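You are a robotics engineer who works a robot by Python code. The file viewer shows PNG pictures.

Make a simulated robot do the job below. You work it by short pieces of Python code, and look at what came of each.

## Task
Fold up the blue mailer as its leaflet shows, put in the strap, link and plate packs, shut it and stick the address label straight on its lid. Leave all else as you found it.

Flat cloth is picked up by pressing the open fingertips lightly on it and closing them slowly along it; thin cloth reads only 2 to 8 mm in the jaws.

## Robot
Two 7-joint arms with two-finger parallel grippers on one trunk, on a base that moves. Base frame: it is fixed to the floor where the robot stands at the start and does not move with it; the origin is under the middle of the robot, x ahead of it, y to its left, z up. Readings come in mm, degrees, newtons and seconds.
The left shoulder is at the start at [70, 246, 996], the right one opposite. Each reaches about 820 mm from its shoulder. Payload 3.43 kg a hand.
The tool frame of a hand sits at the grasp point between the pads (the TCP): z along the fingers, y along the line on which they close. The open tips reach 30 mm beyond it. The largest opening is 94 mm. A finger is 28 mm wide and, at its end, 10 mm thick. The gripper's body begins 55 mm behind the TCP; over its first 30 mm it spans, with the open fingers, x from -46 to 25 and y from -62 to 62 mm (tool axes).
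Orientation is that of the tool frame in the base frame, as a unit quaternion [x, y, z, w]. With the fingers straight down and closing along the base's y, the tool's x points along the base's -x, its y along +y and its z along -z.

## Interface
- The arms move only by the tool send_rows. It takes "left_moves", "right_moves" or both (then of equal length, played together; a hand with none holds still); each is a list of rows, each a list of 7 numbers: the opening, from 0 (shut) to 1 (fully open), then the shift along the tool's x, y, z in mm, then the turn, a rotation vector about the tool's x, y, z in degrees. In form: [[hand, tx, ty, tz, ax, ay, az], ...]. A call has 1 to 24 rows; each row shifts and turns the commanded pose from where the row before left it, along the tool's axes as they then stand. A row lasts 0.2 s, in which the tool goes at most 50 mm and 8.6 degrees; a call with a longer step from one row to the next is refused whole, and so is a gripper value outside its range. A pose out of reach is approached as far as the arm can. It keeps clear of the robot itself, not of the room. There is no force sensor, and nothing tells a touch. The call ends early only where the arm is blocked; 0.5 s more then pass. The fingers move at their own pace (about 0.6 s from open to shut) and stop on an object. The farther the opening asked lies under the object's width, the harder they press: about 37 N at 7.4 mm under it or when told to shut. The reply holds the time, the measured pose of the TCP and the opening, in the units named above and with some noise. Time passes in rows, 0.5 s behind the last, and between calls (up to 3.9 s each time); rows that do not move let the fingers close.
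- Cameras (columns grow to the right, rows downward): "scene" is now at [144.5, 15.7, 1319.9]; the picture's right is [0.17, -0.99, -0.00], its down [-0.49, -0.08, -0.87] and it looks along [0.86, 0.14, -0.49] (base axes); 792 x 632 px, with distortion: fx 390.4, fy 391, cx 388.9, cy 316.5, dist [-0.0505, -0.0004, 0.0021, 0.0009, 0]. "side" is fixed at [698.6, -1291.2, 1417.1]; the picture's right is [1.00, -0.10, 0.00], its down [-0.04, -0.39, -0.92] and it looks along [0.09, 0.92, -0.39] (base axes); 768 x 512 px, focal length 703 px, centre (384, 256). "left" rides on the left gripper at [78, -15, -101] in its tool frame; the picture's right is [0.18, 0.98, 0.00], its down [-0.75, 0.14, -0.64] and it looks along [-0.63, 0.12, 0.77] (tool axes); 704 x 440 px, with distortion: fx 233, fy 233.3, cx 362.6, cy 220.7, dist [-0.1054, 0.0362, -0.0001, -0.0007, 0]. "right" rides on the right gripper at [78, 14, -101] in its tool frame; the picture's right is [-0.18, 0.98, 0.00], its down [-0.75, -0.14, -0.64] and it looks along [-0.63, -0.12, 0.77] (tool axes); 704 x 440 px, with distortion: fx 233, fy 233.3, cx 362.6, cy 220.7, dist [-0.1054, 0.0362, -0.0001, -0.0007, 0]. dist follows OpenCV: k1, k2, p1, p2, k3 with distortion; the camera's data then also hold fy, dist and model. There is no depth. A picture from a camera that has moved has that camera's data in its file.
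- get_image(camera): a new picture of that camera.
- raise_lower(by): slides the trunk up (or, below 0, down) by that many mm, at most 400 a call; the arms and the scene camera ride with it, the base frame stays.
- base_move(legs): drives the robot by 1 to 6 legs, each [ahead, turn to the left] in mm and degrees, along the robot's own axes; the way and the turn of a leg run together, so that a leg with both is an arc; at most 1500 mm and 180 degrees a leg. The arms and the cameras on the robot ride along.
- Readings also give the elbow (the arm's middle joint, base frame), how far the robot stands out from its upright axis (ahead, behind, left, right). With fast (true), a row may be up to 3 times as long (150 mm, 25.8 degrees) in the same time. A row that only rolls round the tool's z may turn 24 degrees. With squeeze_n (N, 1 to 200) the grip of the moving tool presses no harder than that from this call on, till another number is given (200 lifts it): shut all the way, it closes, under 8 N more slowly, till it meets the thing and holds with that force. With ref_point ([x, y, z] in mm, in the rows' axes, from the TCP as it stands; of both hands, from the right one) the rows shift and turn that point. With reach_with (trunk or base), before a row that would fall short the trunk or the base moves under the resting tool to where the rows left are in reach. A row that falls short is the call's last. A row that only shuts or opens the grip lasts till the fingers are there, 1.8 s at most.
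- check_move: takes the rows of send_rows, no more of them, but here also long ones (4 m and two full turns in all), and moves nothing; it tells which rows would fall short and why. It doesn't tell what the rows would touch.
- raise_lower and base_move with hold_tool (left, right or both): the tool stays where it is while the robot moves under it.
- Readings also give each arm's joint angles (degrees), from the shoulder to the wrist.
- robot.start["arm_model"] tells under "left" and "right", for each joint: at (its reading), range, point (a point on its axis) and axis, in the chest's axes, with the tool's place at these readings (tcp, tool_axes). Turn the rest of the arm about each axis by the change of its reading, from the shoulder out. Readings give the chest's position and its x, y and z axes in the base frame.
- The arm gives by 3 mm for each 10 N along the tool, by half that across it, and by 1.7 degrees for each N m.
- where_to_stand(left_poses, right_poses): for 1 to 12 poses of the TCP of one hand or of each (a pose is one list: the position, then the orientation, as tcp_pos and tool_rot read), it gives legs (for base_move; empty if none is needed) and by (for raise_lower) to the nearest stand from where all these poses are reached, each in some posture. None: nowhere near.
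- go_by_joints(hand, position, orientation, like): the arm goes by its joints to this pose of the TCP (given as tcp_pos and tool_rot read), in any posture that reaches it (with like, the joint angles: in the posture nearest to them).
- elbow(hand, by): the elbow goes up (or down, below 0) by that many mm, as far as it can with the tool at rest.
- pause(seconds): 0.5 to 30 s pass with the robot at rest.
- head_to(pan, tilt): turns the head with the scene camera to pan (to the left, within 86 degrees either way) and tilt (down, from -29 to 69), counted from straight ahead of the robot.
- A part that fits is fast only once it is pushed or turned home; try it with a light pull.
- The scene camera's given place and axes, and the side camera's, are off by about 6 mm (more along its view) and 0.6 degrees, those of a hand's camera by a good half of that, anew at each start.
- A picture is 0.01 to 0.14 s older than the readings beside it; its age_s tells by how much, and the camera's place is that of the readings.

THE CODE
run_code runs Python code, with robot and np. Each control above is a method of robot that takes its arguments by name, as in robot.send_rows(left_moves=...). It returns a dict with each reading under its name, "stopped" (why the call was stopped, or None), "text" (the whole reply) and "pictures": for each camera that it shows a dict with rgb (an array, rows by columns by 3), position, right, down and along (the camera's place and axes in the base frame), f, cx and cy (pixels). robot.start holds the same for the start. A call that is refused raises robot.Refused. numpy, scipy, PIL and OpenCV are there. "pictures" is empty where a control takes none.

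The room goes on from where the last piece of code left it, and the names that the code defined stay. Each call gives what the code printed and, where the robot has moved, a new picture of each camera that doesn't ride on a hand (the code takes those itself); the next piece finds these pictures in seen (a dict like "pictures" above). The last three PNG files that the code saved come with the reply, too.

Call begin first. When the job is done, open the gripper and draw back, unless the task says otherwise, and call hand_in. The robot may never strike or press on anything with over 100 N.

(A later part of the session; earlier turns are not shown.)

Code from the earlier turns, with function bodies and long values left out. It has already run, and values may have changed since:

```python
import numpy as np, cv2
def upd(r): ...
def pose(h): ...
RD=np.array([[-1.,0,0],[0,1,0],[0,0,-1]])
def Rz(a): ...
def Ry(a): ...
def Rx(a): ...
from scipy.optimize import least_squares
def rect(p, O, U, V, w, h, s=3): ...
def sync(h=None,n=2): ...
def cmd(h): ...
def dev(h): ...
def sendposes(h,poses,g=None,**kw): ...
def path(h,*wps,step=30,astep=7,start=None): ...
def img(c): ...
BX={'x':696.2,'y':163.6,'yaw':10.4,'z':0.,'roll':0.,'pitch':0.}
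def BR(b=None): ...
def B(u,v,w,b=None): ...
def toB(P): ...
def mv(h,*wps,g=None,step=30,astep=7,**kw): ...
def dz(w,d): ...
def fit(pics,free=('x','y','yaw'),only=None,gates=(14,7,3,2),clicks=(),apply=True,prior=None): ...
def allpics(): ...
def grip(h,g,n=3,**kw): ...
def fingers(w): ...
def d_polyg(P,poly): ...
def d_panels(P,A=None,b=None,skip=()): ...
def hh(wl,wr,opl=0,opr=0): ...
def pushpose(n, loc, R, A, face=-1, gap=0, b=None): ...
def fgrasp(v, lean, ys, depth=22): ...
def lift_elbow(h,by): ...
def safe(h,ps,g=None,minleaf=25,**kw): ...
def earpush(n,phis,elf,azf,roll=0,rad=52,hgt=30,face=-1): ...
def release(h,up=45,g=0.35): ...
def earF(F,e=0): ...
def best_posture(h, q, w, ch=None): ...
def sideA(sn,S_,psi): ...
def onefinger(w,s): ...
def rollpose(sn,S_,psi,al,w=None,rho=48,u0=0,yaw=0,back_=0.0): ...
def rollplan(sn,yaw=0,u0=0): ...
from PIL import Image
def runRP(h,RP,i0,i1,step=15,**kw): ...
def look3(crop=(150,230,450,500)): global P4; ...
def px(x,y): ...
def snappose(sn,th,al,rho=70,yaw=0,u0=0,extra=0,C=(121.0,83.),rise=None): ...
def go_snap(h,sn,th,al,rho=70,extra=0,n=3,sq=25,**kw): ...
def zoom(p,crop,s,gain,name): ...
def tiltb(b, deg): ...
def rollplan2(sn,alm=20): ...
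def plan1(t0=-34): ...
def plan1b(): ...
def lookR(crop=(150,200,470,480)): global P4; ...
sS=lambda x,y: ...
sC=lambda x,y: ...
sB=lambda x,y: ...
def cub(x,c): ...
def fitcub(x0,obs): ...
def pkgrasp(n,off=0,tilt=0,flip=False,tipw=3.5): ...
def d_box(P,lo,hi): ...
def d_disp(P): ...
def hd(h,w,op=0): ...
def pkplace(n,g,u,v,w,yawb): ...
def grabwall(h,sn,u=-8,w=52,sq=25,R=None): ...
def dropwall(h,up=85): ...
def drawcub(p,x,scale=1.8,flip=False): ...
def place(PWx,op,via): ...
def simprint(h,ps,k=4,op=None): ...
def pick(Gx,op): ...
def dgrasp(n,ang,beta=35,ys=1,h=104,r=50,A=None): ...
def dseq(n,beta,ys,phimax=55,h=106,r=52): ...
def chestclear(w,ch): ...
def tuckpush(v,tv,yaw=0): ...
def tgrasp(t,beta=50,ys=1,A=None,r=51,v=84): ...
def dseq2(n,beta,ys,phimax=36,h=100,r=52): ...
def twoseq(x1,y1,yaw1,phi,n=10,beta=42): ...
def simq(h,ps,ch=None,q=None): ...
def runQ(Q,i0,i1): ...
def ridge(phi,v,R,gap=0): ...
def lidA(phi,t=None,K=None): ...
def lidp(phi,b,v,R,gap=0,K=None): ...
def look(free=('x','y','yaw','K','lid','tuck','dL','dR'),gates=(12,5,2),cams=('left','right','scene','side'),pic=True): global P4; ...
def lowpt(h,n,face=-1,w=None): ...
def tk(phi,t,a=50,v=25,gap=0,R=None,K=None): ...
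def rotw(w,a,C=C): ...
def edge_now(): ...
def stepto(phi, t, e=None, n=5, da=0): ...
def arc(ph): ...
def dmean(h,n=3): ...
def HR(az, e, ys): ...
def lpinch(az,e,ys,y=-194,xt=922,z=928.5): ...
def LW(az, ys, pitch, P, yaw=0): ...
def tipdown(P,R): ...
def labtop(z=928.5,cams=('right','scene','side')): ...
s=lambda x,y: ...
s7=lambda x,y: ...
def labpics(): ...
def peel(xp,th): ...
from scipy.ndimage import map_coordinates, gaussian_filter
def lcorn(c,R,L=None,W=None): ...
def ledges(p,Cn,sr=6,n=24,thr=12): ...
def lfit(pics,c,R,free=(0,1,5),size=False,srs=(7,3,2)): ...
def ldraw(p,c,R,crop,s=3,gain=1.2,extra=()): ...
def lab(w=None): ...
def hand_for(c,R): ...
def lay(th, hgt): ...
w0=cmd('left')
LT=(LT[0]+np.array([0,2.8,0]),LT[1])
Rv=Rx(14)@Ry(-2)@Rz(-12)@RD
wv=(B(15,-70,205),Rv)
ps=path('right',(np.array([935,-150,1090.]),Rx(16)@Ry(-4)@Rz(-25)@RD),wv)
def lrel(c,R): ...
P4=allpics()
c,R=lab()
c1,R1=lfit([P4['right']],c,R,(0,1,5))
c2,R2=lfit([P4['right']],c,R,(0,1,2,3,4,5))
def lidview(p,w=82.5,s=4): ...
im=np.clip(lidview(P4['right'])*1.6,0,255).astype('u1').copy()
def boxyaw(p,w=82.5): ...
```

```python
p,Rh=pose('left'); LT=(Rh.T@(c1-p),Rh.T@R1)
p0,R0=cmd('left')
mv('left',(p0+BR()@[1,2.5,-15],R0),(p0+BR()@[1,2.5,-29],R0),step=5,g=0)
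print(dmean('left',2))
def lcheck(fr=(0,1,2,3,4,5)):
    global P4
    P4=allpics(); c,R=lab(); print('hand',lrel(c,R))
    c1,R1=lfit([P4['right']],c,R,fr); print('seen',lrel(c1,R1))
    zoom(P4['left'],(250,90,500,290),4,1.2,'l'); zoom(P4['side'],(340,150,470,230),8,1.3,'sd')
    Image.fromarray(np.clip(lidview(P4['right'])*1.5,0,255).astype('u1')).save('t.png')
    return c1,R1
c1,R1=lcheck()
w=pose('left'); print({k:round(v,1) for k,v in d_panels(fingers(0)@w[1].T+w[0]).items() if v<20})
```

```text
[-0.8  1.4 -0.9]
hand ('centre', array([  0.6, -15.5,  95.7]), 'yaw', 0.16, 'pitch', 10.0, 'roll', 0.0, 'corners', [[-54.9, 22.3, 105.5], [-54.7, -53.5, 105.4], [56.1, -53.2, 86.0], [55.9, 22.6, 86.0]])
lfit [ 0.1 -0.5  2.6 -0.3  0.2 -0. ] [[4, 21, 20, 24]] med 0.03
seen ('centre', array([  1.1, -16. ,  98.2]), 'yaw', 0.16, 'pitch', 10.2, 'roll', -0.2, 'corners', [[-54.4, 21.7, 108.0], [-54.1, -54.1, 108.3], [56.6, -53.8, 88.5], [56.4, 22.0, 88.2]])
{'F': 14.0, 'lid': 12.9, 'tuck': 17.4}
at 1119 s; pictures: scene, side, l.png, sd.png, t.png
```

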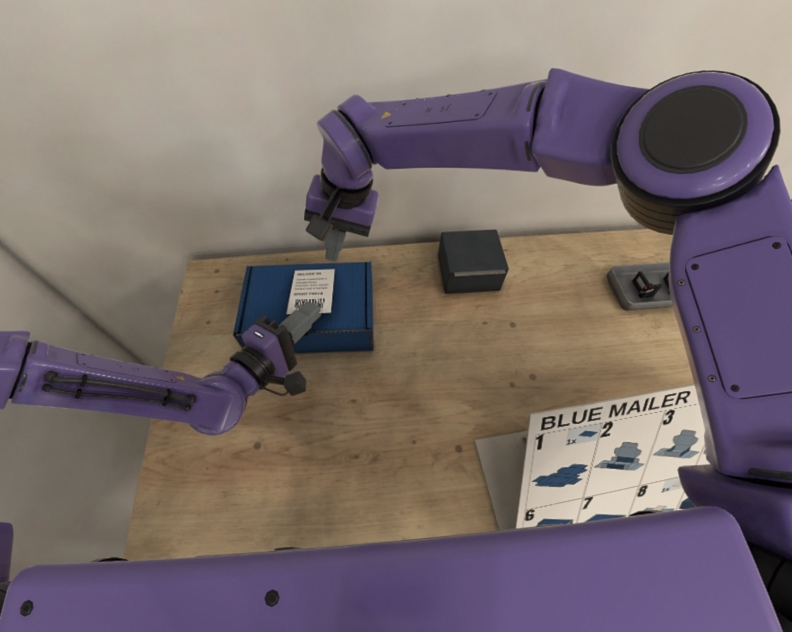

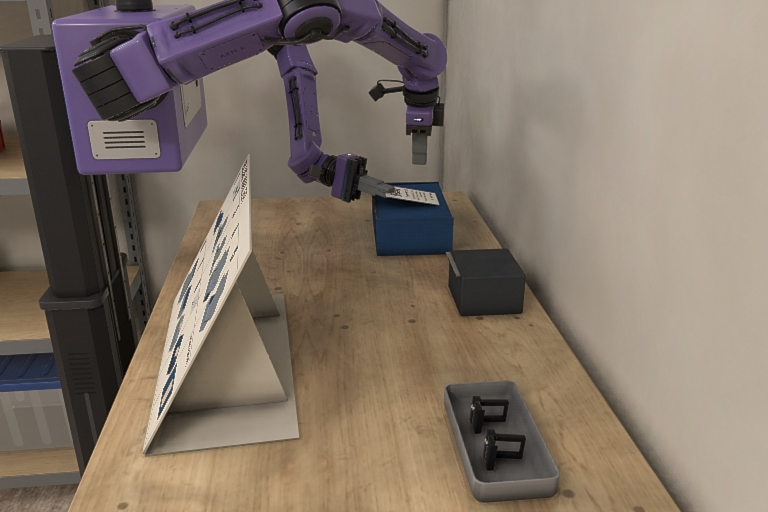

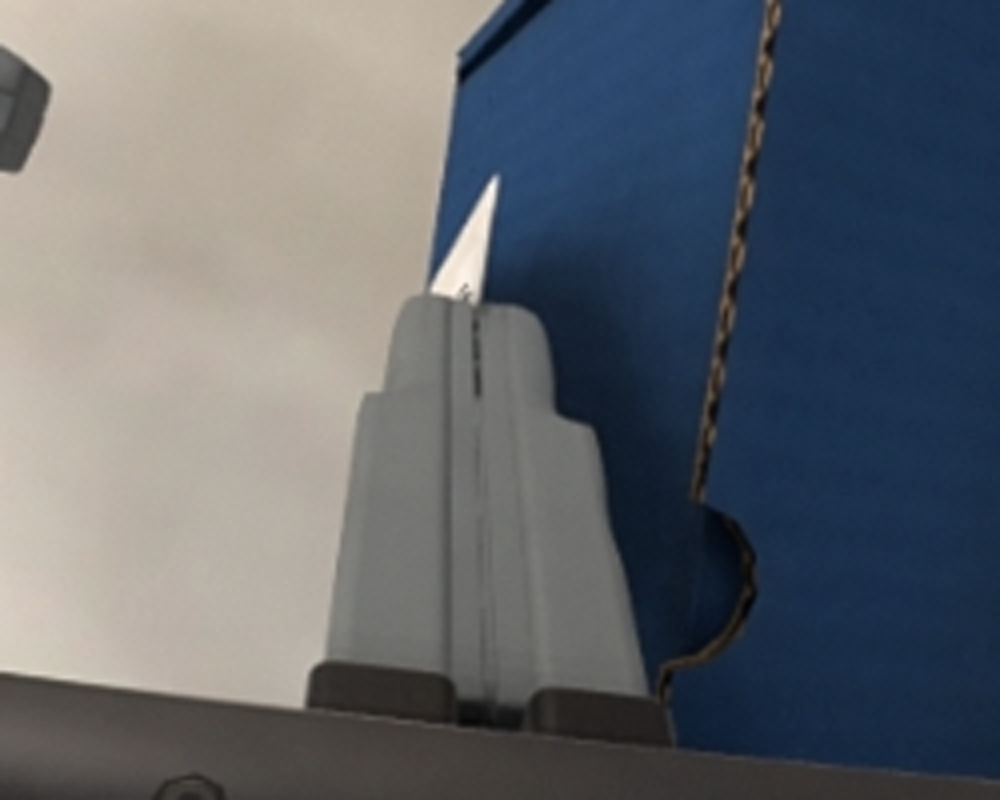

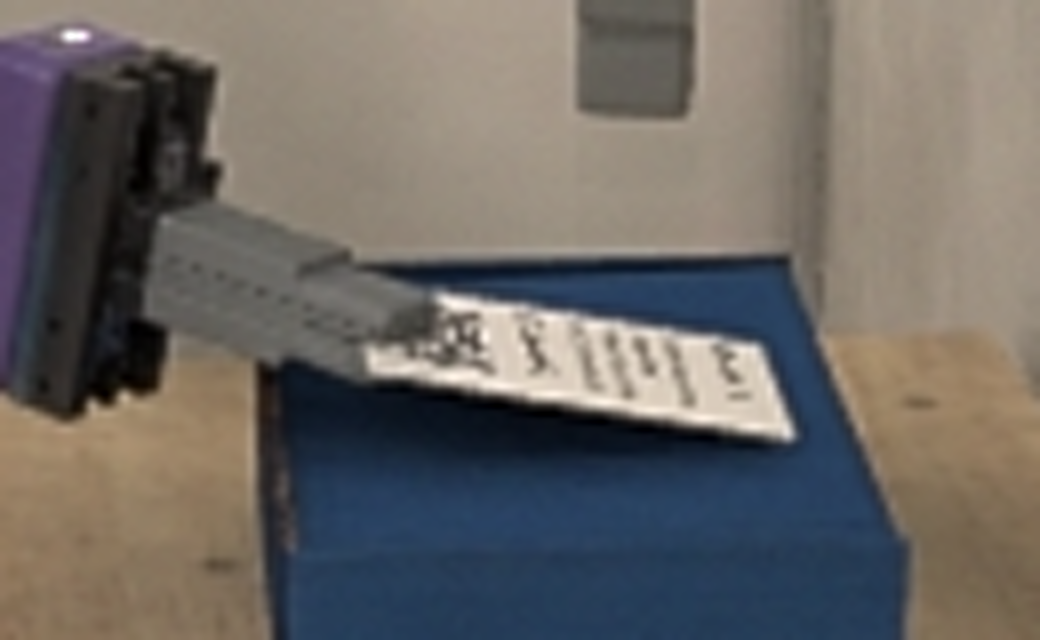

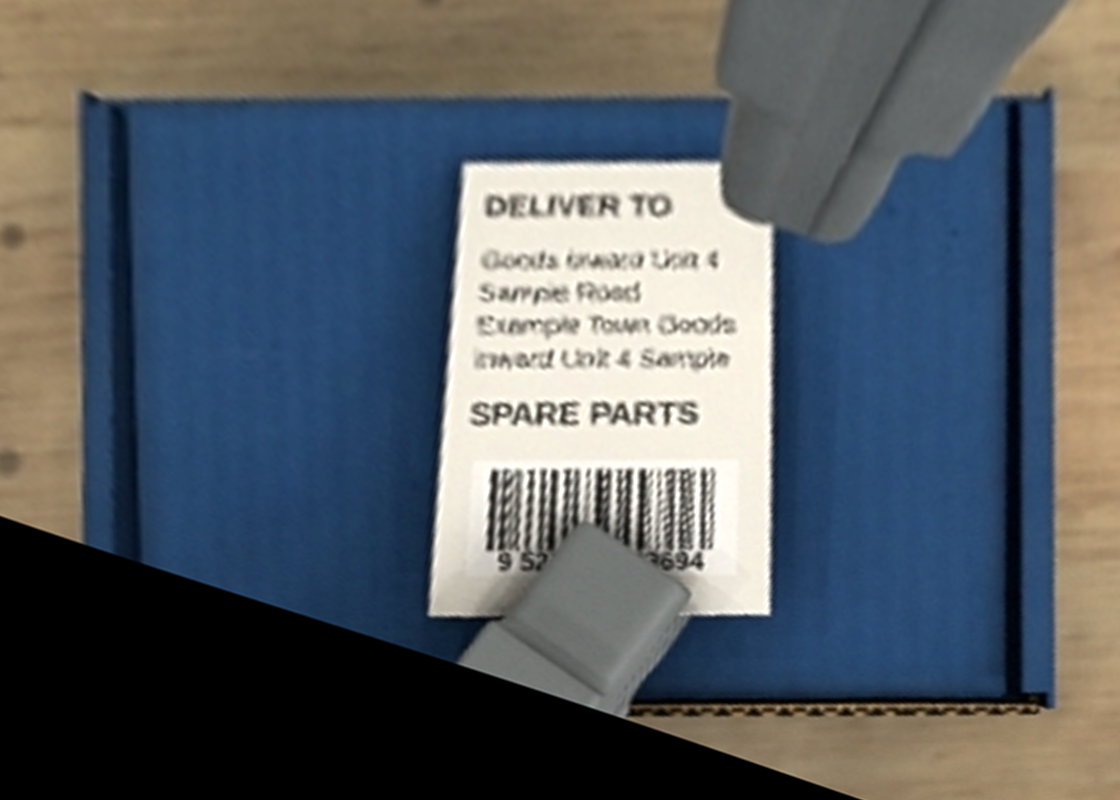

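```python
def larea():
    p=img('left'); r=p['rgb'][128:162,350:382,0].astype(float); lo=np.percentile(r[:,-4:],50); hi=np.percentile(r,97)
    m=np.clip((r-lo)/(hi-lo),0,1); bg=r[:,:6]
    # left-hand edge of the white wedge, per row
    e=[]
    for row in range(20,33):
        v=m[row]; i=v[4:].argmax()+4; j=i
        while j>0 and v[j]>0.55*v[i]: j-=1
        e.append(j+(0.55*v[i]-v[j])/(v[j+1]-v[j]+1e-9))
    return round(float(np.mean(e)),2)
p0,R0=cmd('left'); e0=larea(); print(0,e0,larea())
for d in (2,3.5,5,6.5,8,9.5):
    sendposes('left',[(p0+[0,0,-d],R0)],0); e=larea(); c,R=lab(); print(d,e,round(toB(lcorn(c,R)[2])[2],1))
    if e<e0-0.3: break
c1,R1=lcheck()
w=pose('left'); print({k:round(v,1) for k,v in d_panels(fingers(0)@w[1].T+w[0]).items() if v<20})
```

```text
0 11.24 11.24
2 11.26 84.7
3.5 11.13 84.0
5 10.86 82.4
hand ('centre', array([  0.7, -15.1,  91.9]), 'yaw', 0.05, 'pitch', 9.7, 'roll', 0.1, 'corners', [[-54.8, 22.8, 101.4], [-54.8, -53.0, 101.3], [56.1, -52.9, 82.4], [56.1, 22.9, 82.5]])
lfit [-0.7 -1.2  2.6 -0.4 -0.1  0.1] [[4, 21, 20, 24]] med 0.02
seen ('centre', array([  0.4, -16.3,  94.6]), 'yaw', 0.16, 'pitch', 9.6, 'roll', -0.3, 'corners', [[-55.2, 21.4, 103.8], [-54.9, -54.4, 104.2], [56.0, -54.0, 85.4], [55.8, 21.7, 85.0]])
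{'F': 10.1, 'lid': 8.9, 'tuck': 13.4}
at 1121 s; pictures: scene, side, l.png, sd.png, t.png
```

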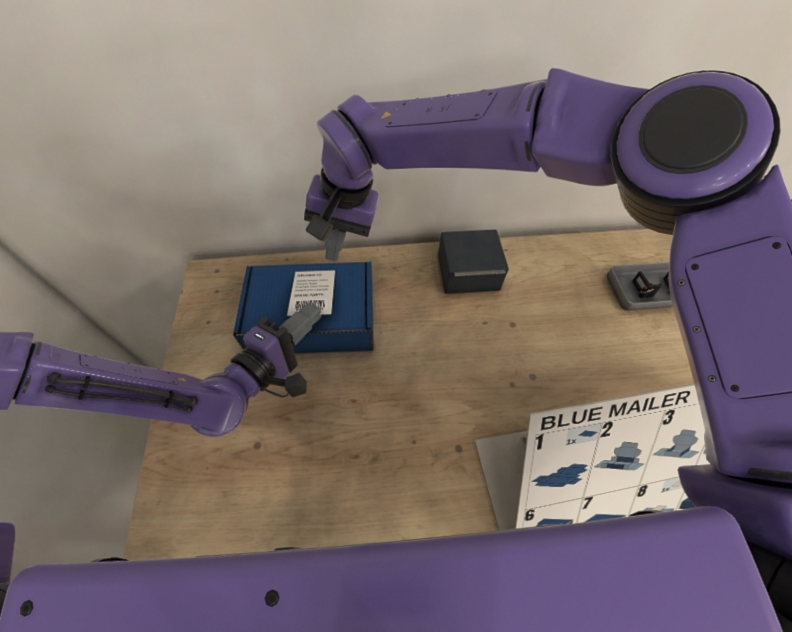

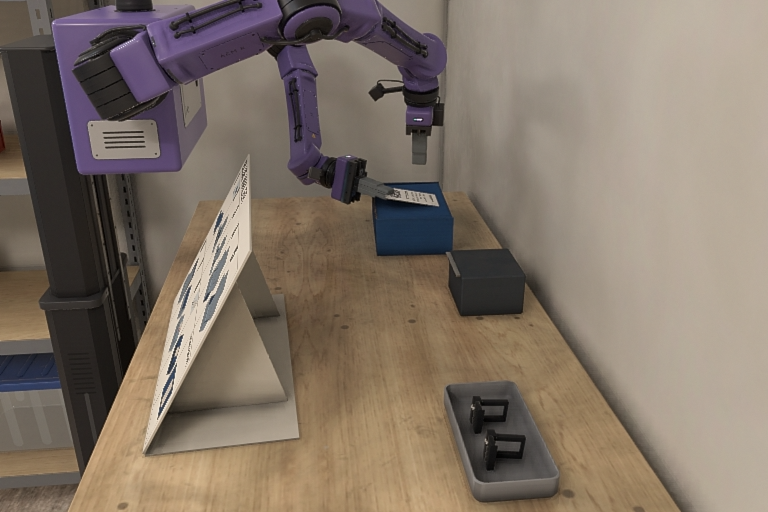

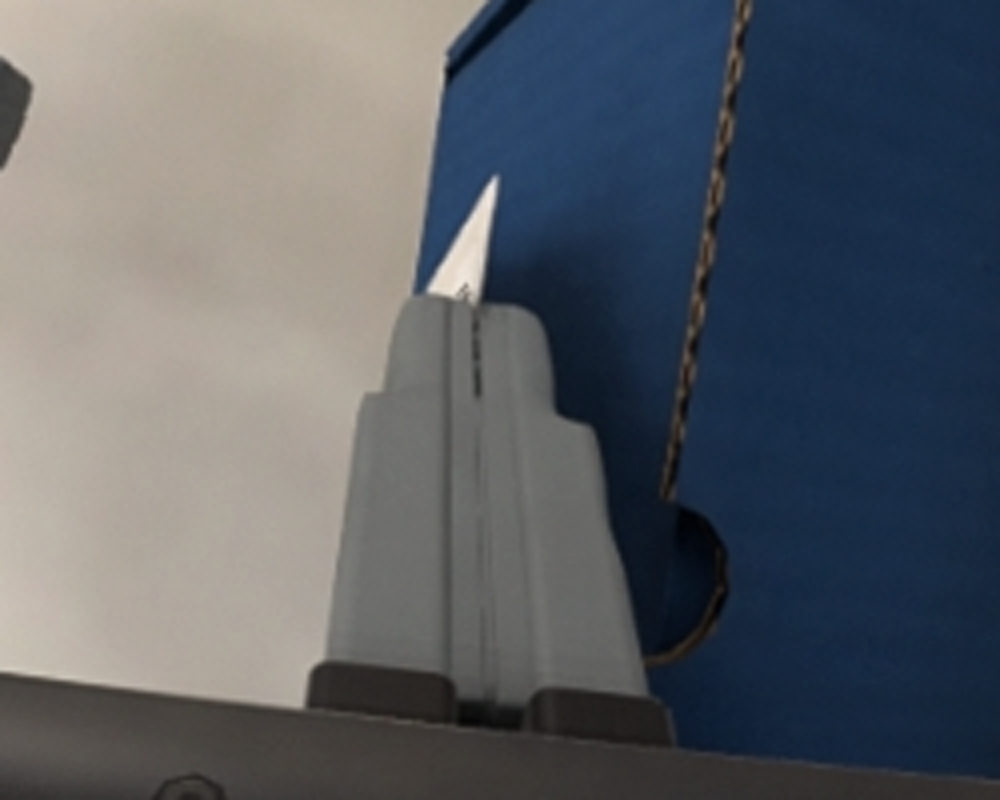

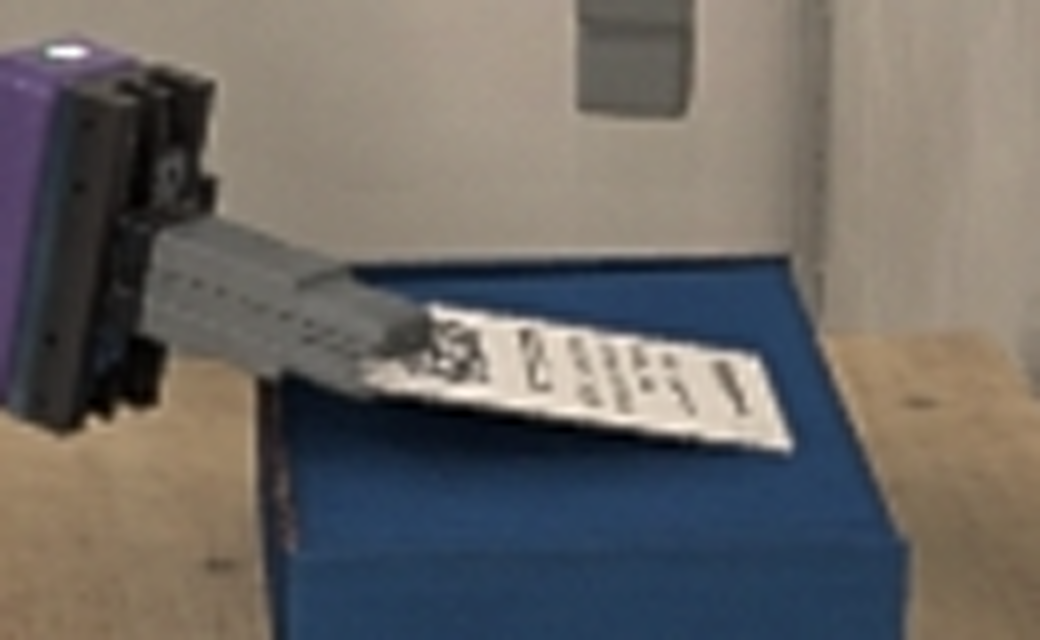

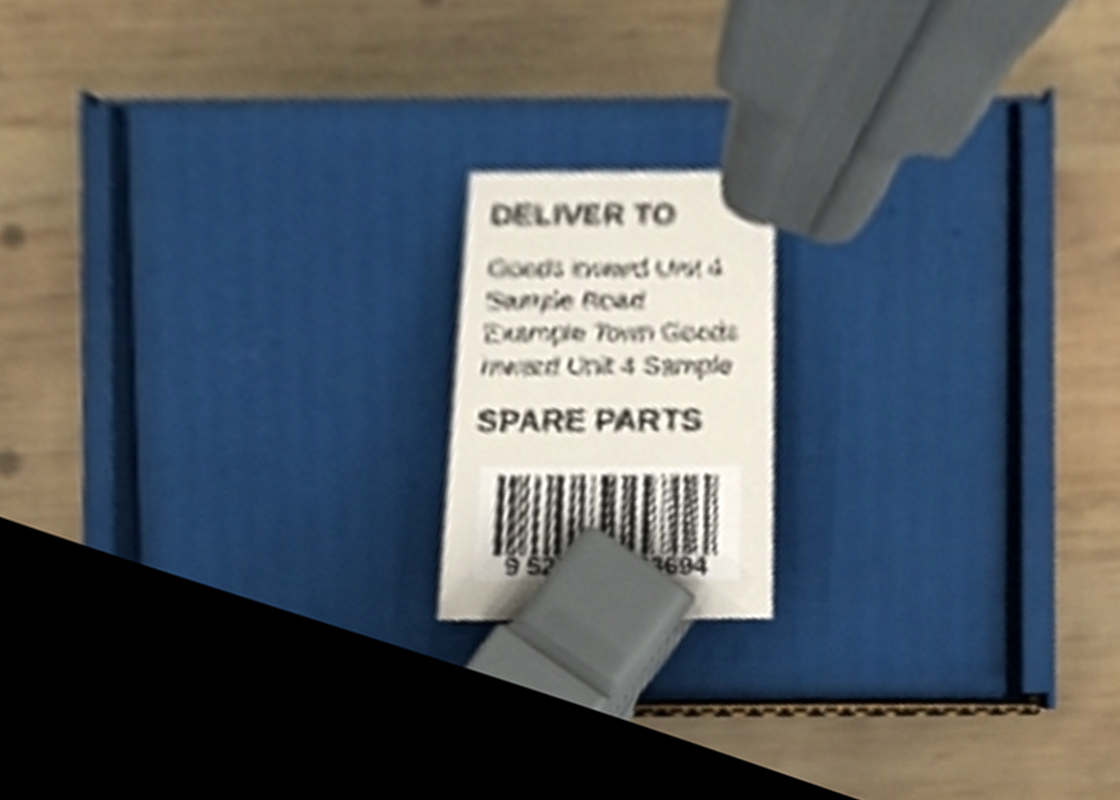

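```python
p0,R0=cmd('left'); Cf=B(56,-16,83); Q=BR()@Ry(-2)@BR().T
mv('left',(Q@(p0-Cf)+Cf,Q@R0),step=1.5,g=0)
print(grip('left',[.02,.04,.06,.065,.065],n=5))
def lseen(c,R,fr=(0,1,2,3,4,5),pics=True):
    global P4
    P4=allpics(); c1,R1=lfit([P4['right']],c,R,fr); print('seen',lrel(c1,R1))
    if pics:
        zoom(P4['left'],(250,90,500,290),4,1.2,'l'); zoom(P4['side'],(340,150,470,230),8,1.3,'sd')
        Image.fromarray(np.clip(lidview(P4['right'])*1.5,0,255).astype('u1')).save('t.png')
    return c1,R1
Q3=BR()@Ry(-3.3)@BR().T
c1,R1=lseen(Q3@(c1-Cf)+Cf,Q3@R1,pics=False); ta=toB(pose('left')[0])
p0,R0=cmd('left'); mv('left',(p0+BR()@[-3,0,0.4],R0),step=1)
c1,R1=lseen(c1,R1); print(toB(pose('left')[0])-ta)
w=pose('left'); print({k:round(v,1) for k,v in d_panels(fingers(6)@w[1].T+w[0]).items() if v<20})
```

```text
5.8
lfit [ 0.4 -0.9 -0.6 -0.1 -0.6 -0.1] [[4, 22, 20, 23]] med 0.02
seen ('centre', array([  0.2, -17.2,  90.8]), 'yaw', 0.05, 'pitch', 5.8, 'roll', -0.4, 'corners', [[-55.8, 20.7, 96.2], [-55.7, -55.1, 96.7], [56.2, -55.0, 85.4], [56.1, 20.8, 84.9]])
lfit [-0.8  0.2  0.1  0.   0.1 -0.2] [[5, 22, 20, 24]] med 0.02
seen ('centre', array([ -0.5, -17. ,  90.9]), 'yaw', -0.14, 'pitch', 5.9, 'roll', -0.4, 'corners', [[-56.4, 21.0, 96.4], [-56.6, -54.8, 96.9], [55.4, -55.0, 85.4], [55.5, 20.8, 84.9]])
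[-2.9  0.8 -0.6]
{'F': 1.8, 'lid': 1.9, 'tuck': 5.3}
at 1124 s; pictures: scene, side, l.png, sd.png, t.png
```

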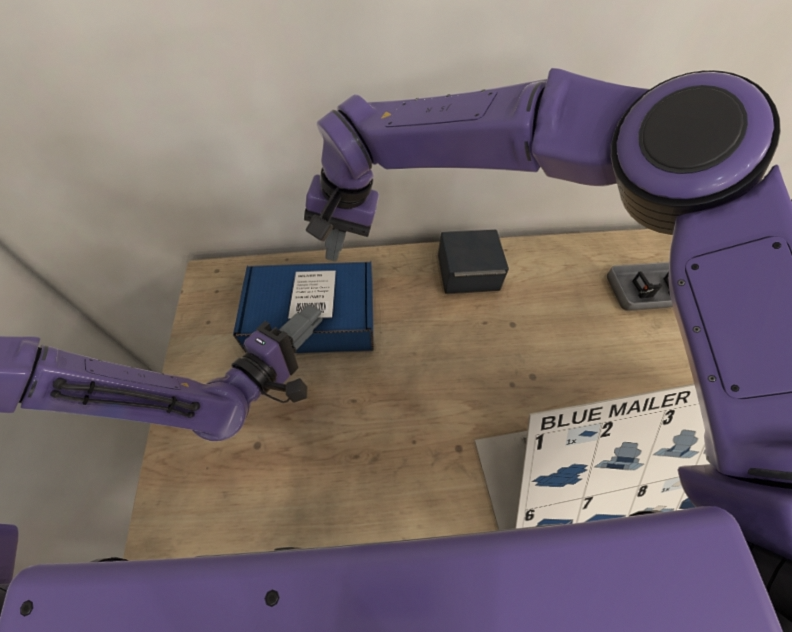

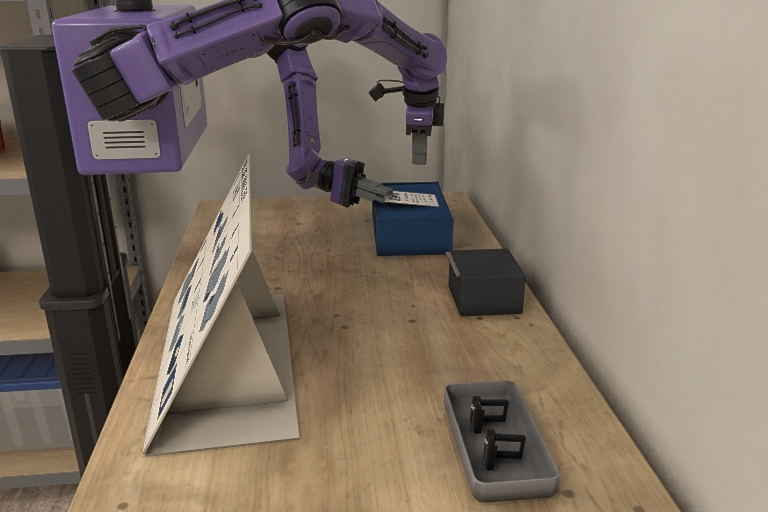

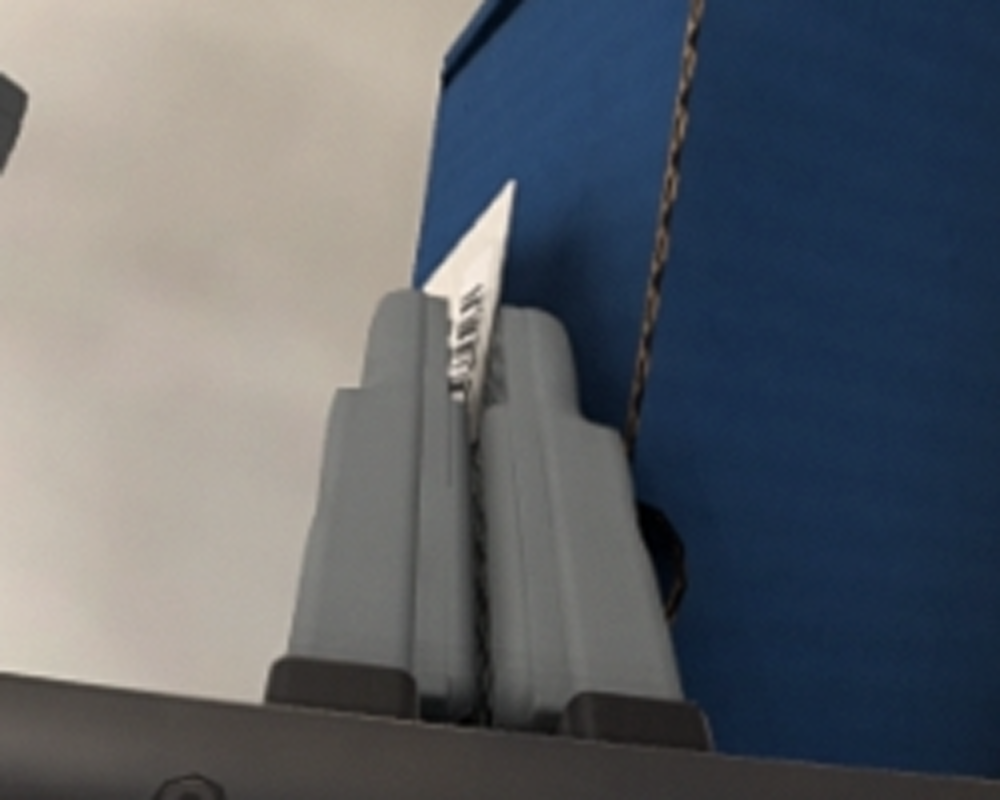

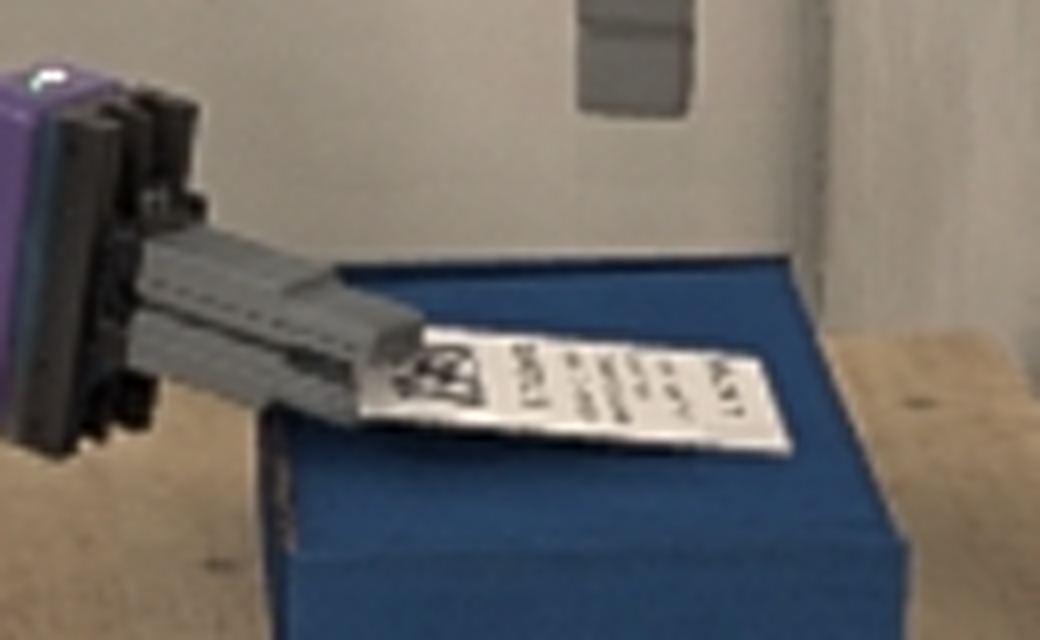

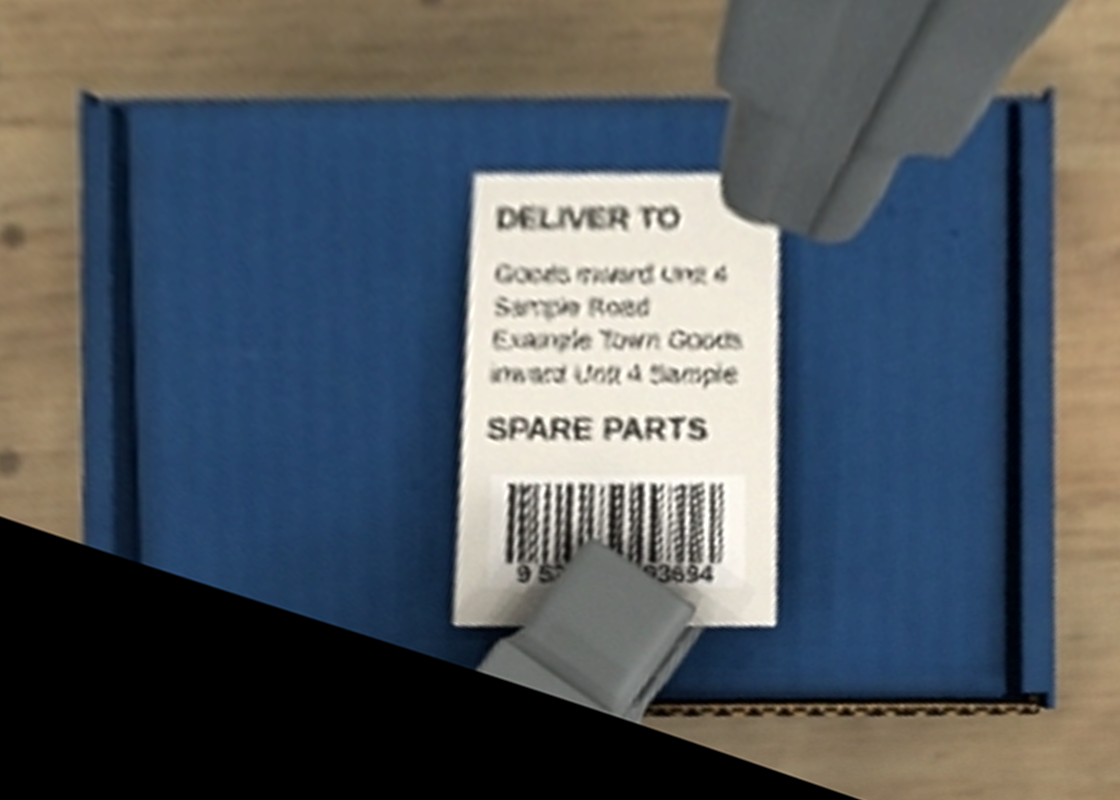

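```python
PREF=P4['right']; cA,RA=c1,R1
def lsame(c,R,fr=(0,1,4,5),pics=True):
    global P4
    P4=allpics(); q=dict(PREF,rgb=P4['right']['rgb']); P4['right']=q
    c1,R1=lfit([q],c,R,fr); print('seen',lrel(c1,R1)[:8], 'far edge',np.round((toB(lcorn(c1,R1)[2])+toB(lcorn(c1,R1)[3]))/2,1))
    if pics:
        zoom(P4['left'],(250,90,500,290),4,1.2,'l'); zoom(P4['side'],(340,150,470,230),8,1.3,'sd')
        Image.fromarray(np.clip(lidview(q)*1.5,0,255).astype('u1')).save('t.png')
    return c1,R1
p0,R0=cmd('left'); mv('left',(p0+BR()@[-5,0,0.7],R0),step=1.25)
c1,R1=lsame(c1,R1,(0,1,2,3,4,5))
```

```text
lfit [-0.9 -0.2 -0.1 -0.1 -0.1  0.3] [[5, 22, 20, 24]] med 0.02
seen ('centre', array([ -1.4, -17.2,  90.9]), 'yaw', 0.15, 'pitch', 5.8, 'roll', -0.5) far edge [ 54.6 -17.1  85.2]
at 1125 s; pictures: scene, side, l.png, sd.png, t.png
```

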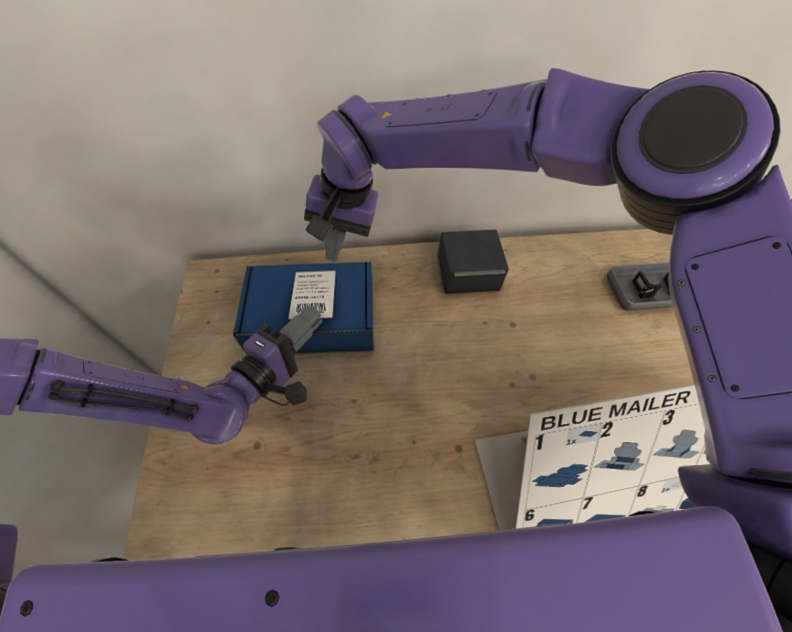

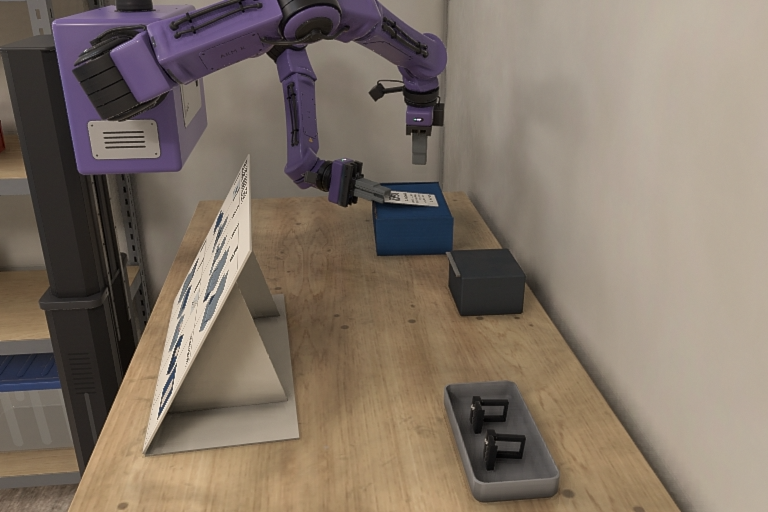

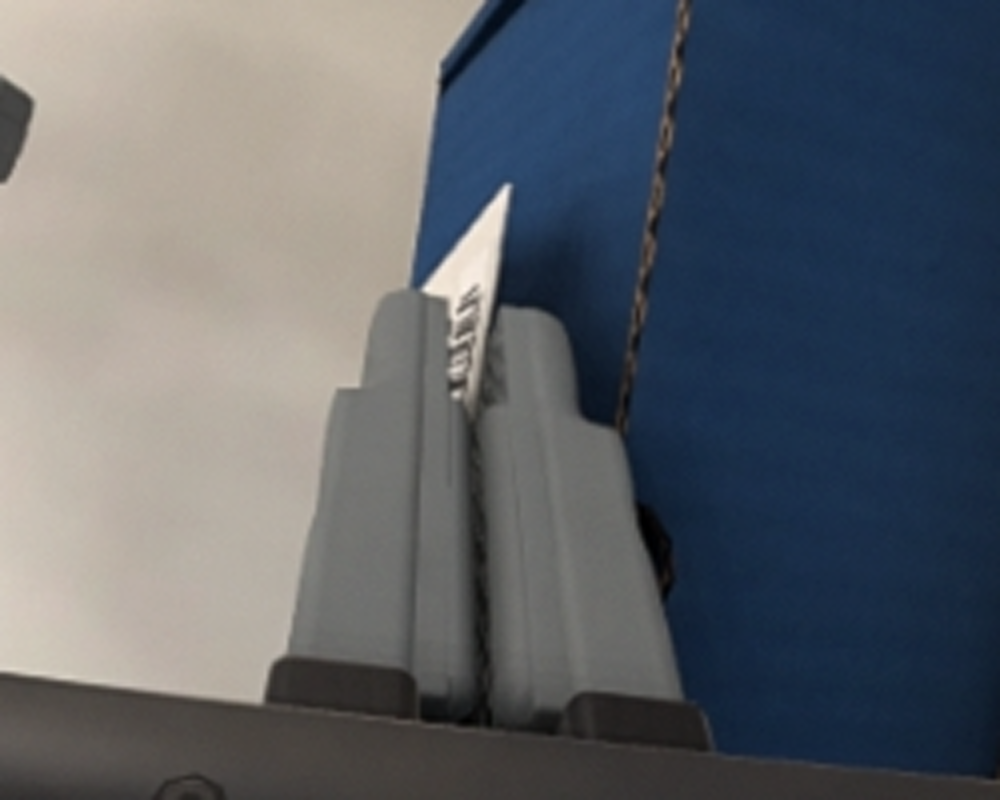

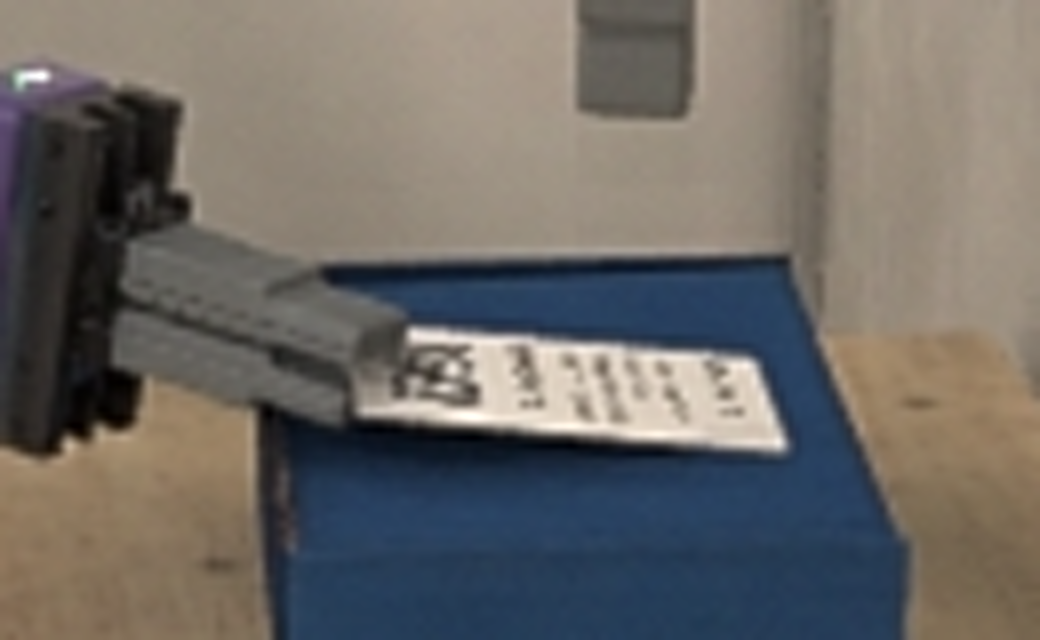

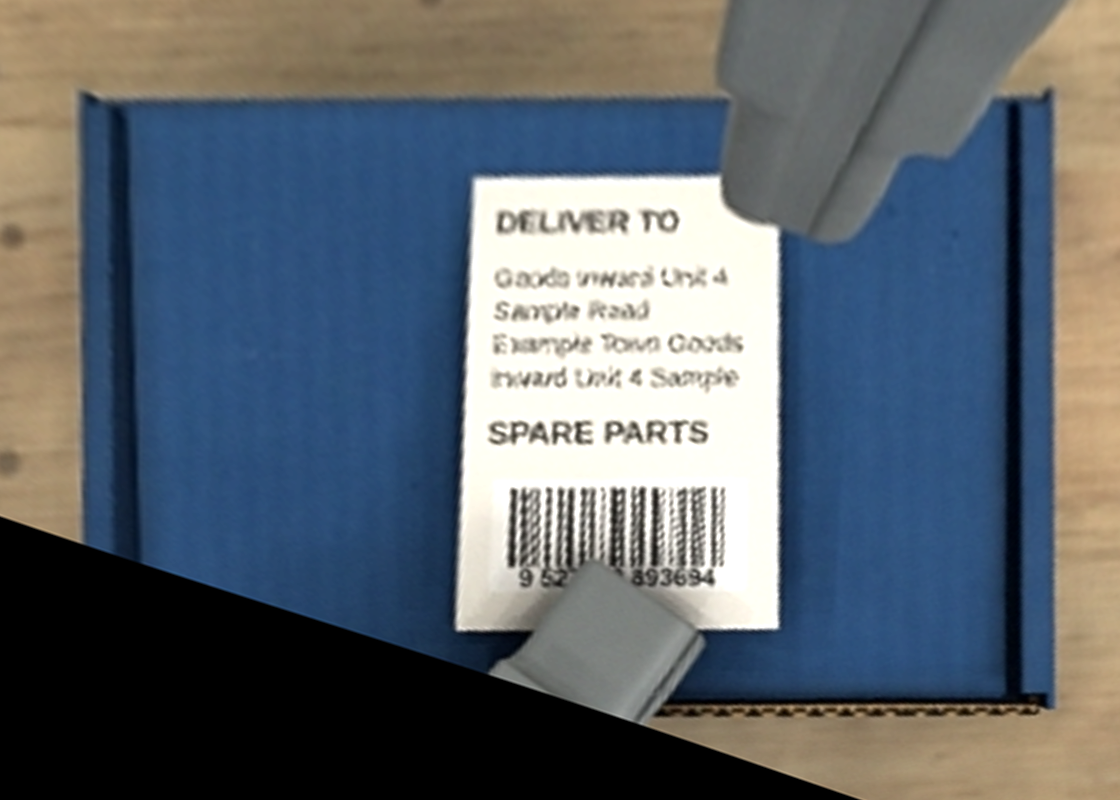

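```python
p0,R0=cmd('left'); mv('left',(p0+BR()@[-9,0,1.2],R0),step=1.5)
c1,R1=lsame(c1,R1,(0,1,2,3,4,5),pics=False)
p0,R0=cmd('left'); mv('left',(p0+BR()@[-14,0,1.8],R0),step=1.5)
Cf=(lcorn(c1,R1)[2]+lcorn(c1,R1)[3])/2; Q3=BR()@Ry(-7.7)@BR().T
c1,R1=lsame(Q3@(c1-Cf)+Cf,Q3@R1,(0,1,2,3,4,5))
```

```text
lfit [-1.4 -0.4 -0.1 -0.2  0.1  0.5] [[8, 22, 20, 24]] med 0.02
seen ('centre', array([ -2.9, -17.6,  91. ]), 'yaw', 0.62, 'pitch', 5.8, 'roll', -0.6) far edge [ 53.1 -17.   85.3]
lfit [-1.7 -0.2 -0.6 -0.3 -0.8  0.2] [[11, 23, 20, 24]] med 0.03
seen ('centre', array([ -4.8, -17.8,  82.7]), 'yaw', 0.81, 'pitch', -2.6, 'roll', -1.0) far edge [ 51.4 -17.   85.3]
at 1130 s; pictures: scene, side, l.png, sd.png, t.png
```

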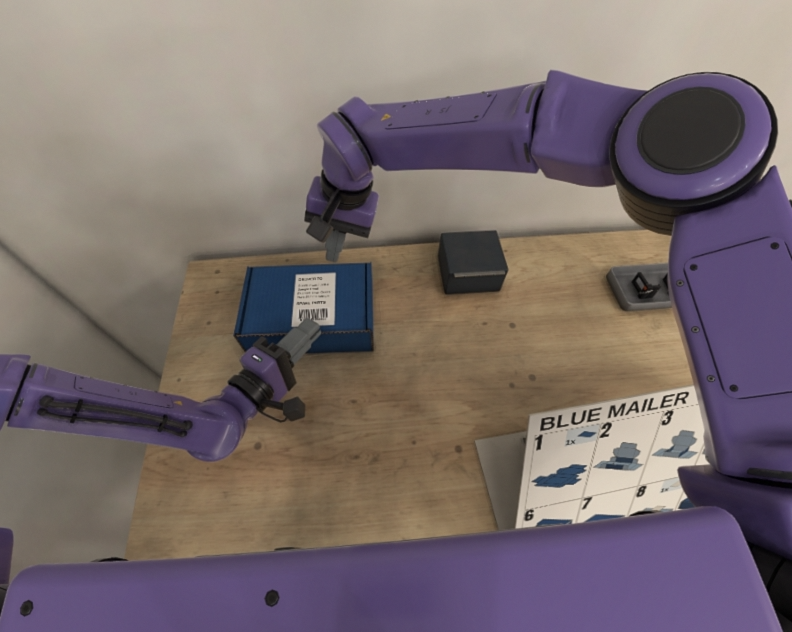

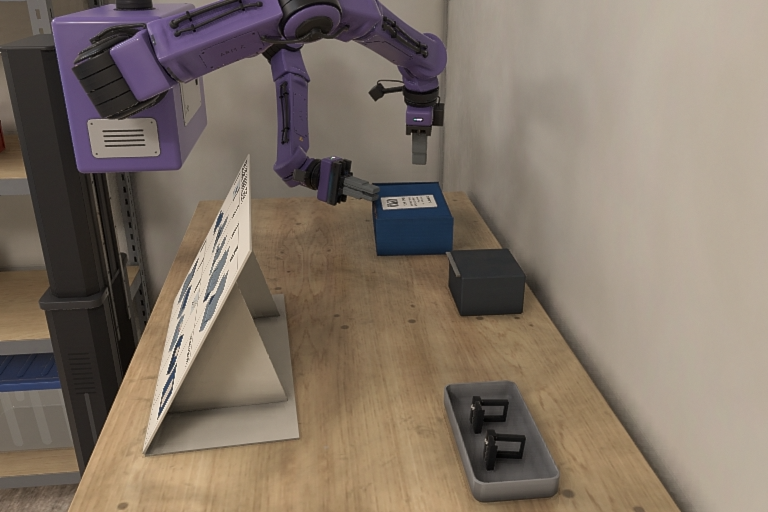

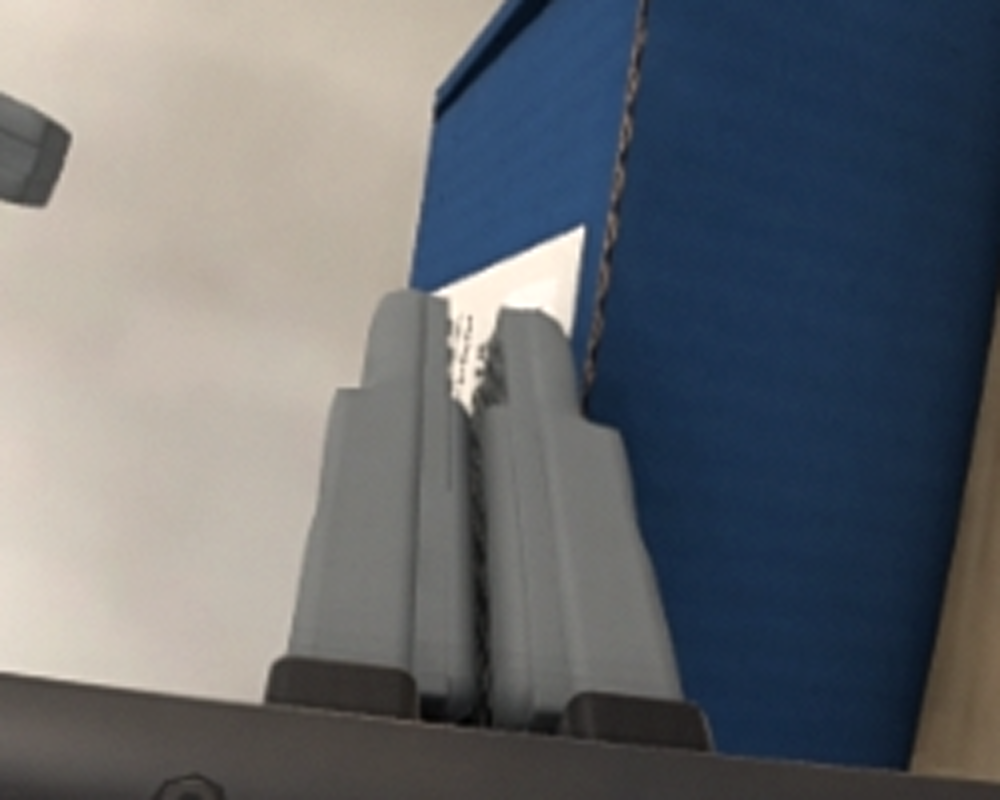

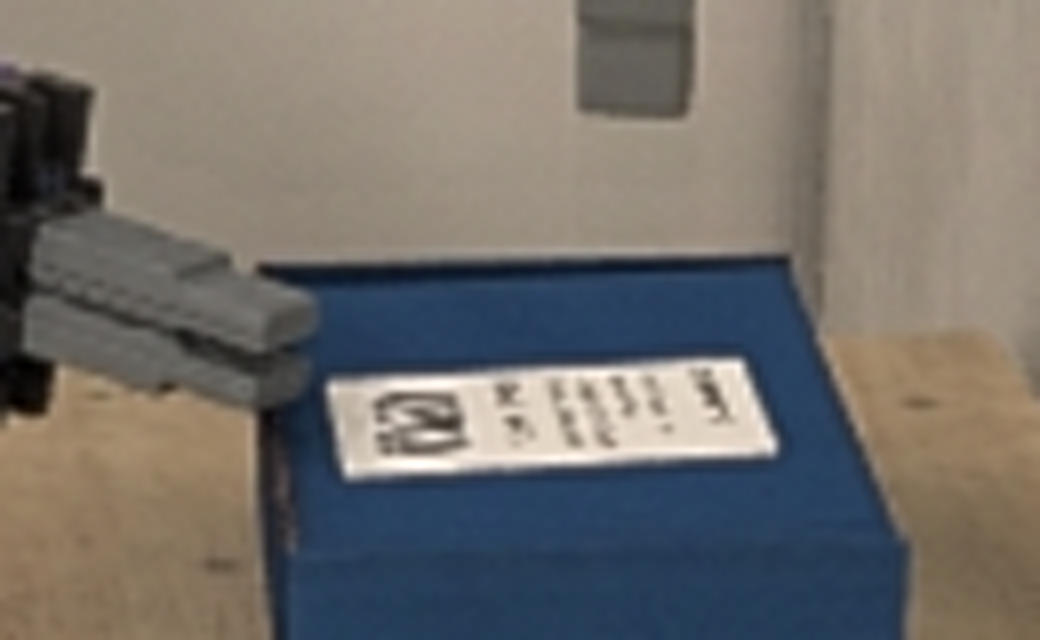

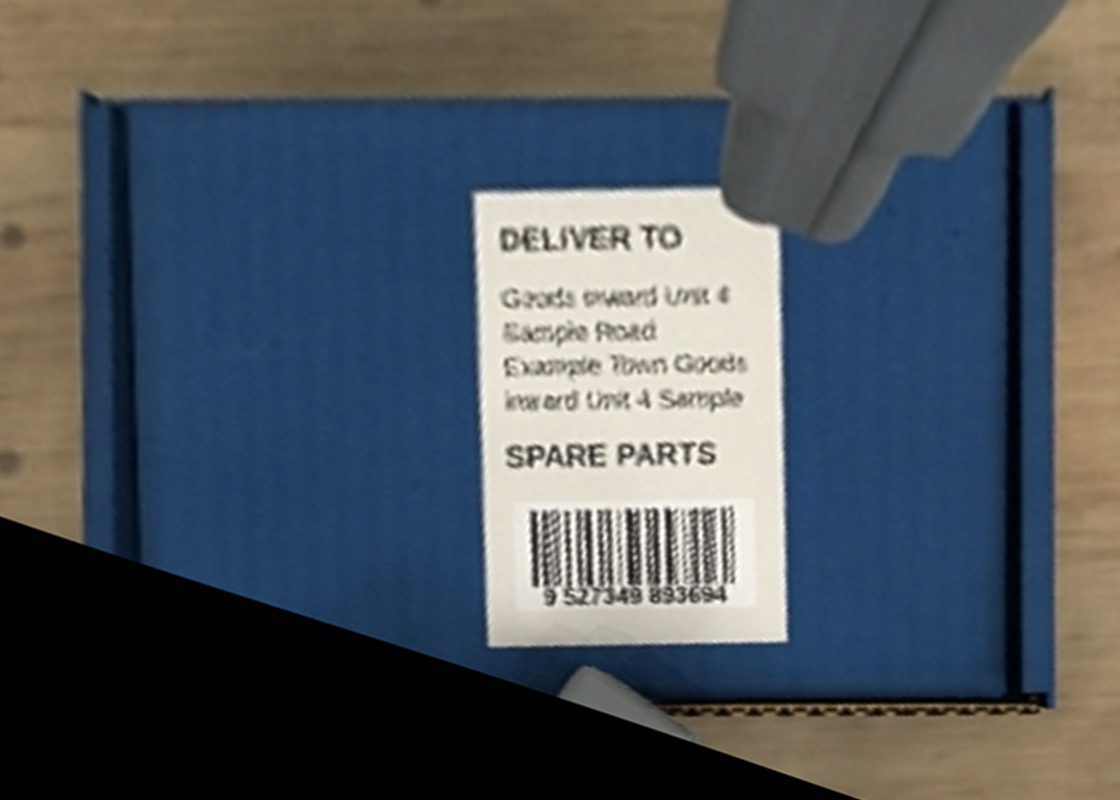

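```python
p0,R0=cmd('left'); ps=path('left',(p0+[-8,0,14],R0),(p0+[-20,50,50],R0),step=12); print(simq('left',ps)); safe('left',ps)
LAB=(c1,R1)
Rp_=Rx(3)@Ry(-4)@Rz(-3)@RD
def lidw(u): return 77.0+(u+60)*0.042
def pressat(u,v,R=Rp_,thr=2.8,hold=1.5):
    w=tipdown(B(u,v,lidw(u)+1),R)
    ps=path('right',dz(w,22),dz(w,6),step=18); r=simq('right',ps+[dz(w,-5)])
    assert r[0]<1 and hh(cmd('left'),w)>30,(r,hh(cmd('left'),w))
    safe('right',ps); sync('right'); log=[]; p,Rr_=cmd('right'); dzt=p[2]-w[0][2]
    for d in (3,1.5,0,-1,-2,-3,-4,-5,-6):
        sendposes('right',[(np.r_[p[:2],w[0][2]+d],Rr_)]); e=dmean('right',1); log.append((d,round(e[2],1)))
        if e[2]>thr: break
    upd(robot.pause(seconds=hold)); e=dev('right')[0]
    print((u,v),log,'hold',np.round(e,1),'tip w',round(toB(lowpt('right','lid')[2])[2],1),r[2])
    mv('right',dz(cmd('right'),10),step=3); mv('right',dz(cmd('right'),14),step=14)
pressat(-5,-17)
P4=allpics()
zoom(P4['side'],(340,150,470,230),8,1.3,'sd'); zoom(P4['right'],(150,0,600,300),2.4,1.2,'r')
```

```text
(np.float64(0.1), 12, [106, 65, 22, 132, -85, 58, 40], {})
Traceback (most recent call last):
  File "code234", line 16, in <module>
    pressat(-5,-17)
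    ~~~~~~~^^^^^^^^
  File "code234", line 8, in pressat
    assert r[0]<1 and hh(cmd('left'),w)>30,(r,hh(cmd('left'),w))
           ^^^^^^^^^^^^^^^^^^^^^^^^^^^^^^^
AssertionError: ((np.float64(0.2), 7, [102, -16, 46, 57, 111, 66, -138], {}), 29)
at 1132 s; pictures: scene, side
```

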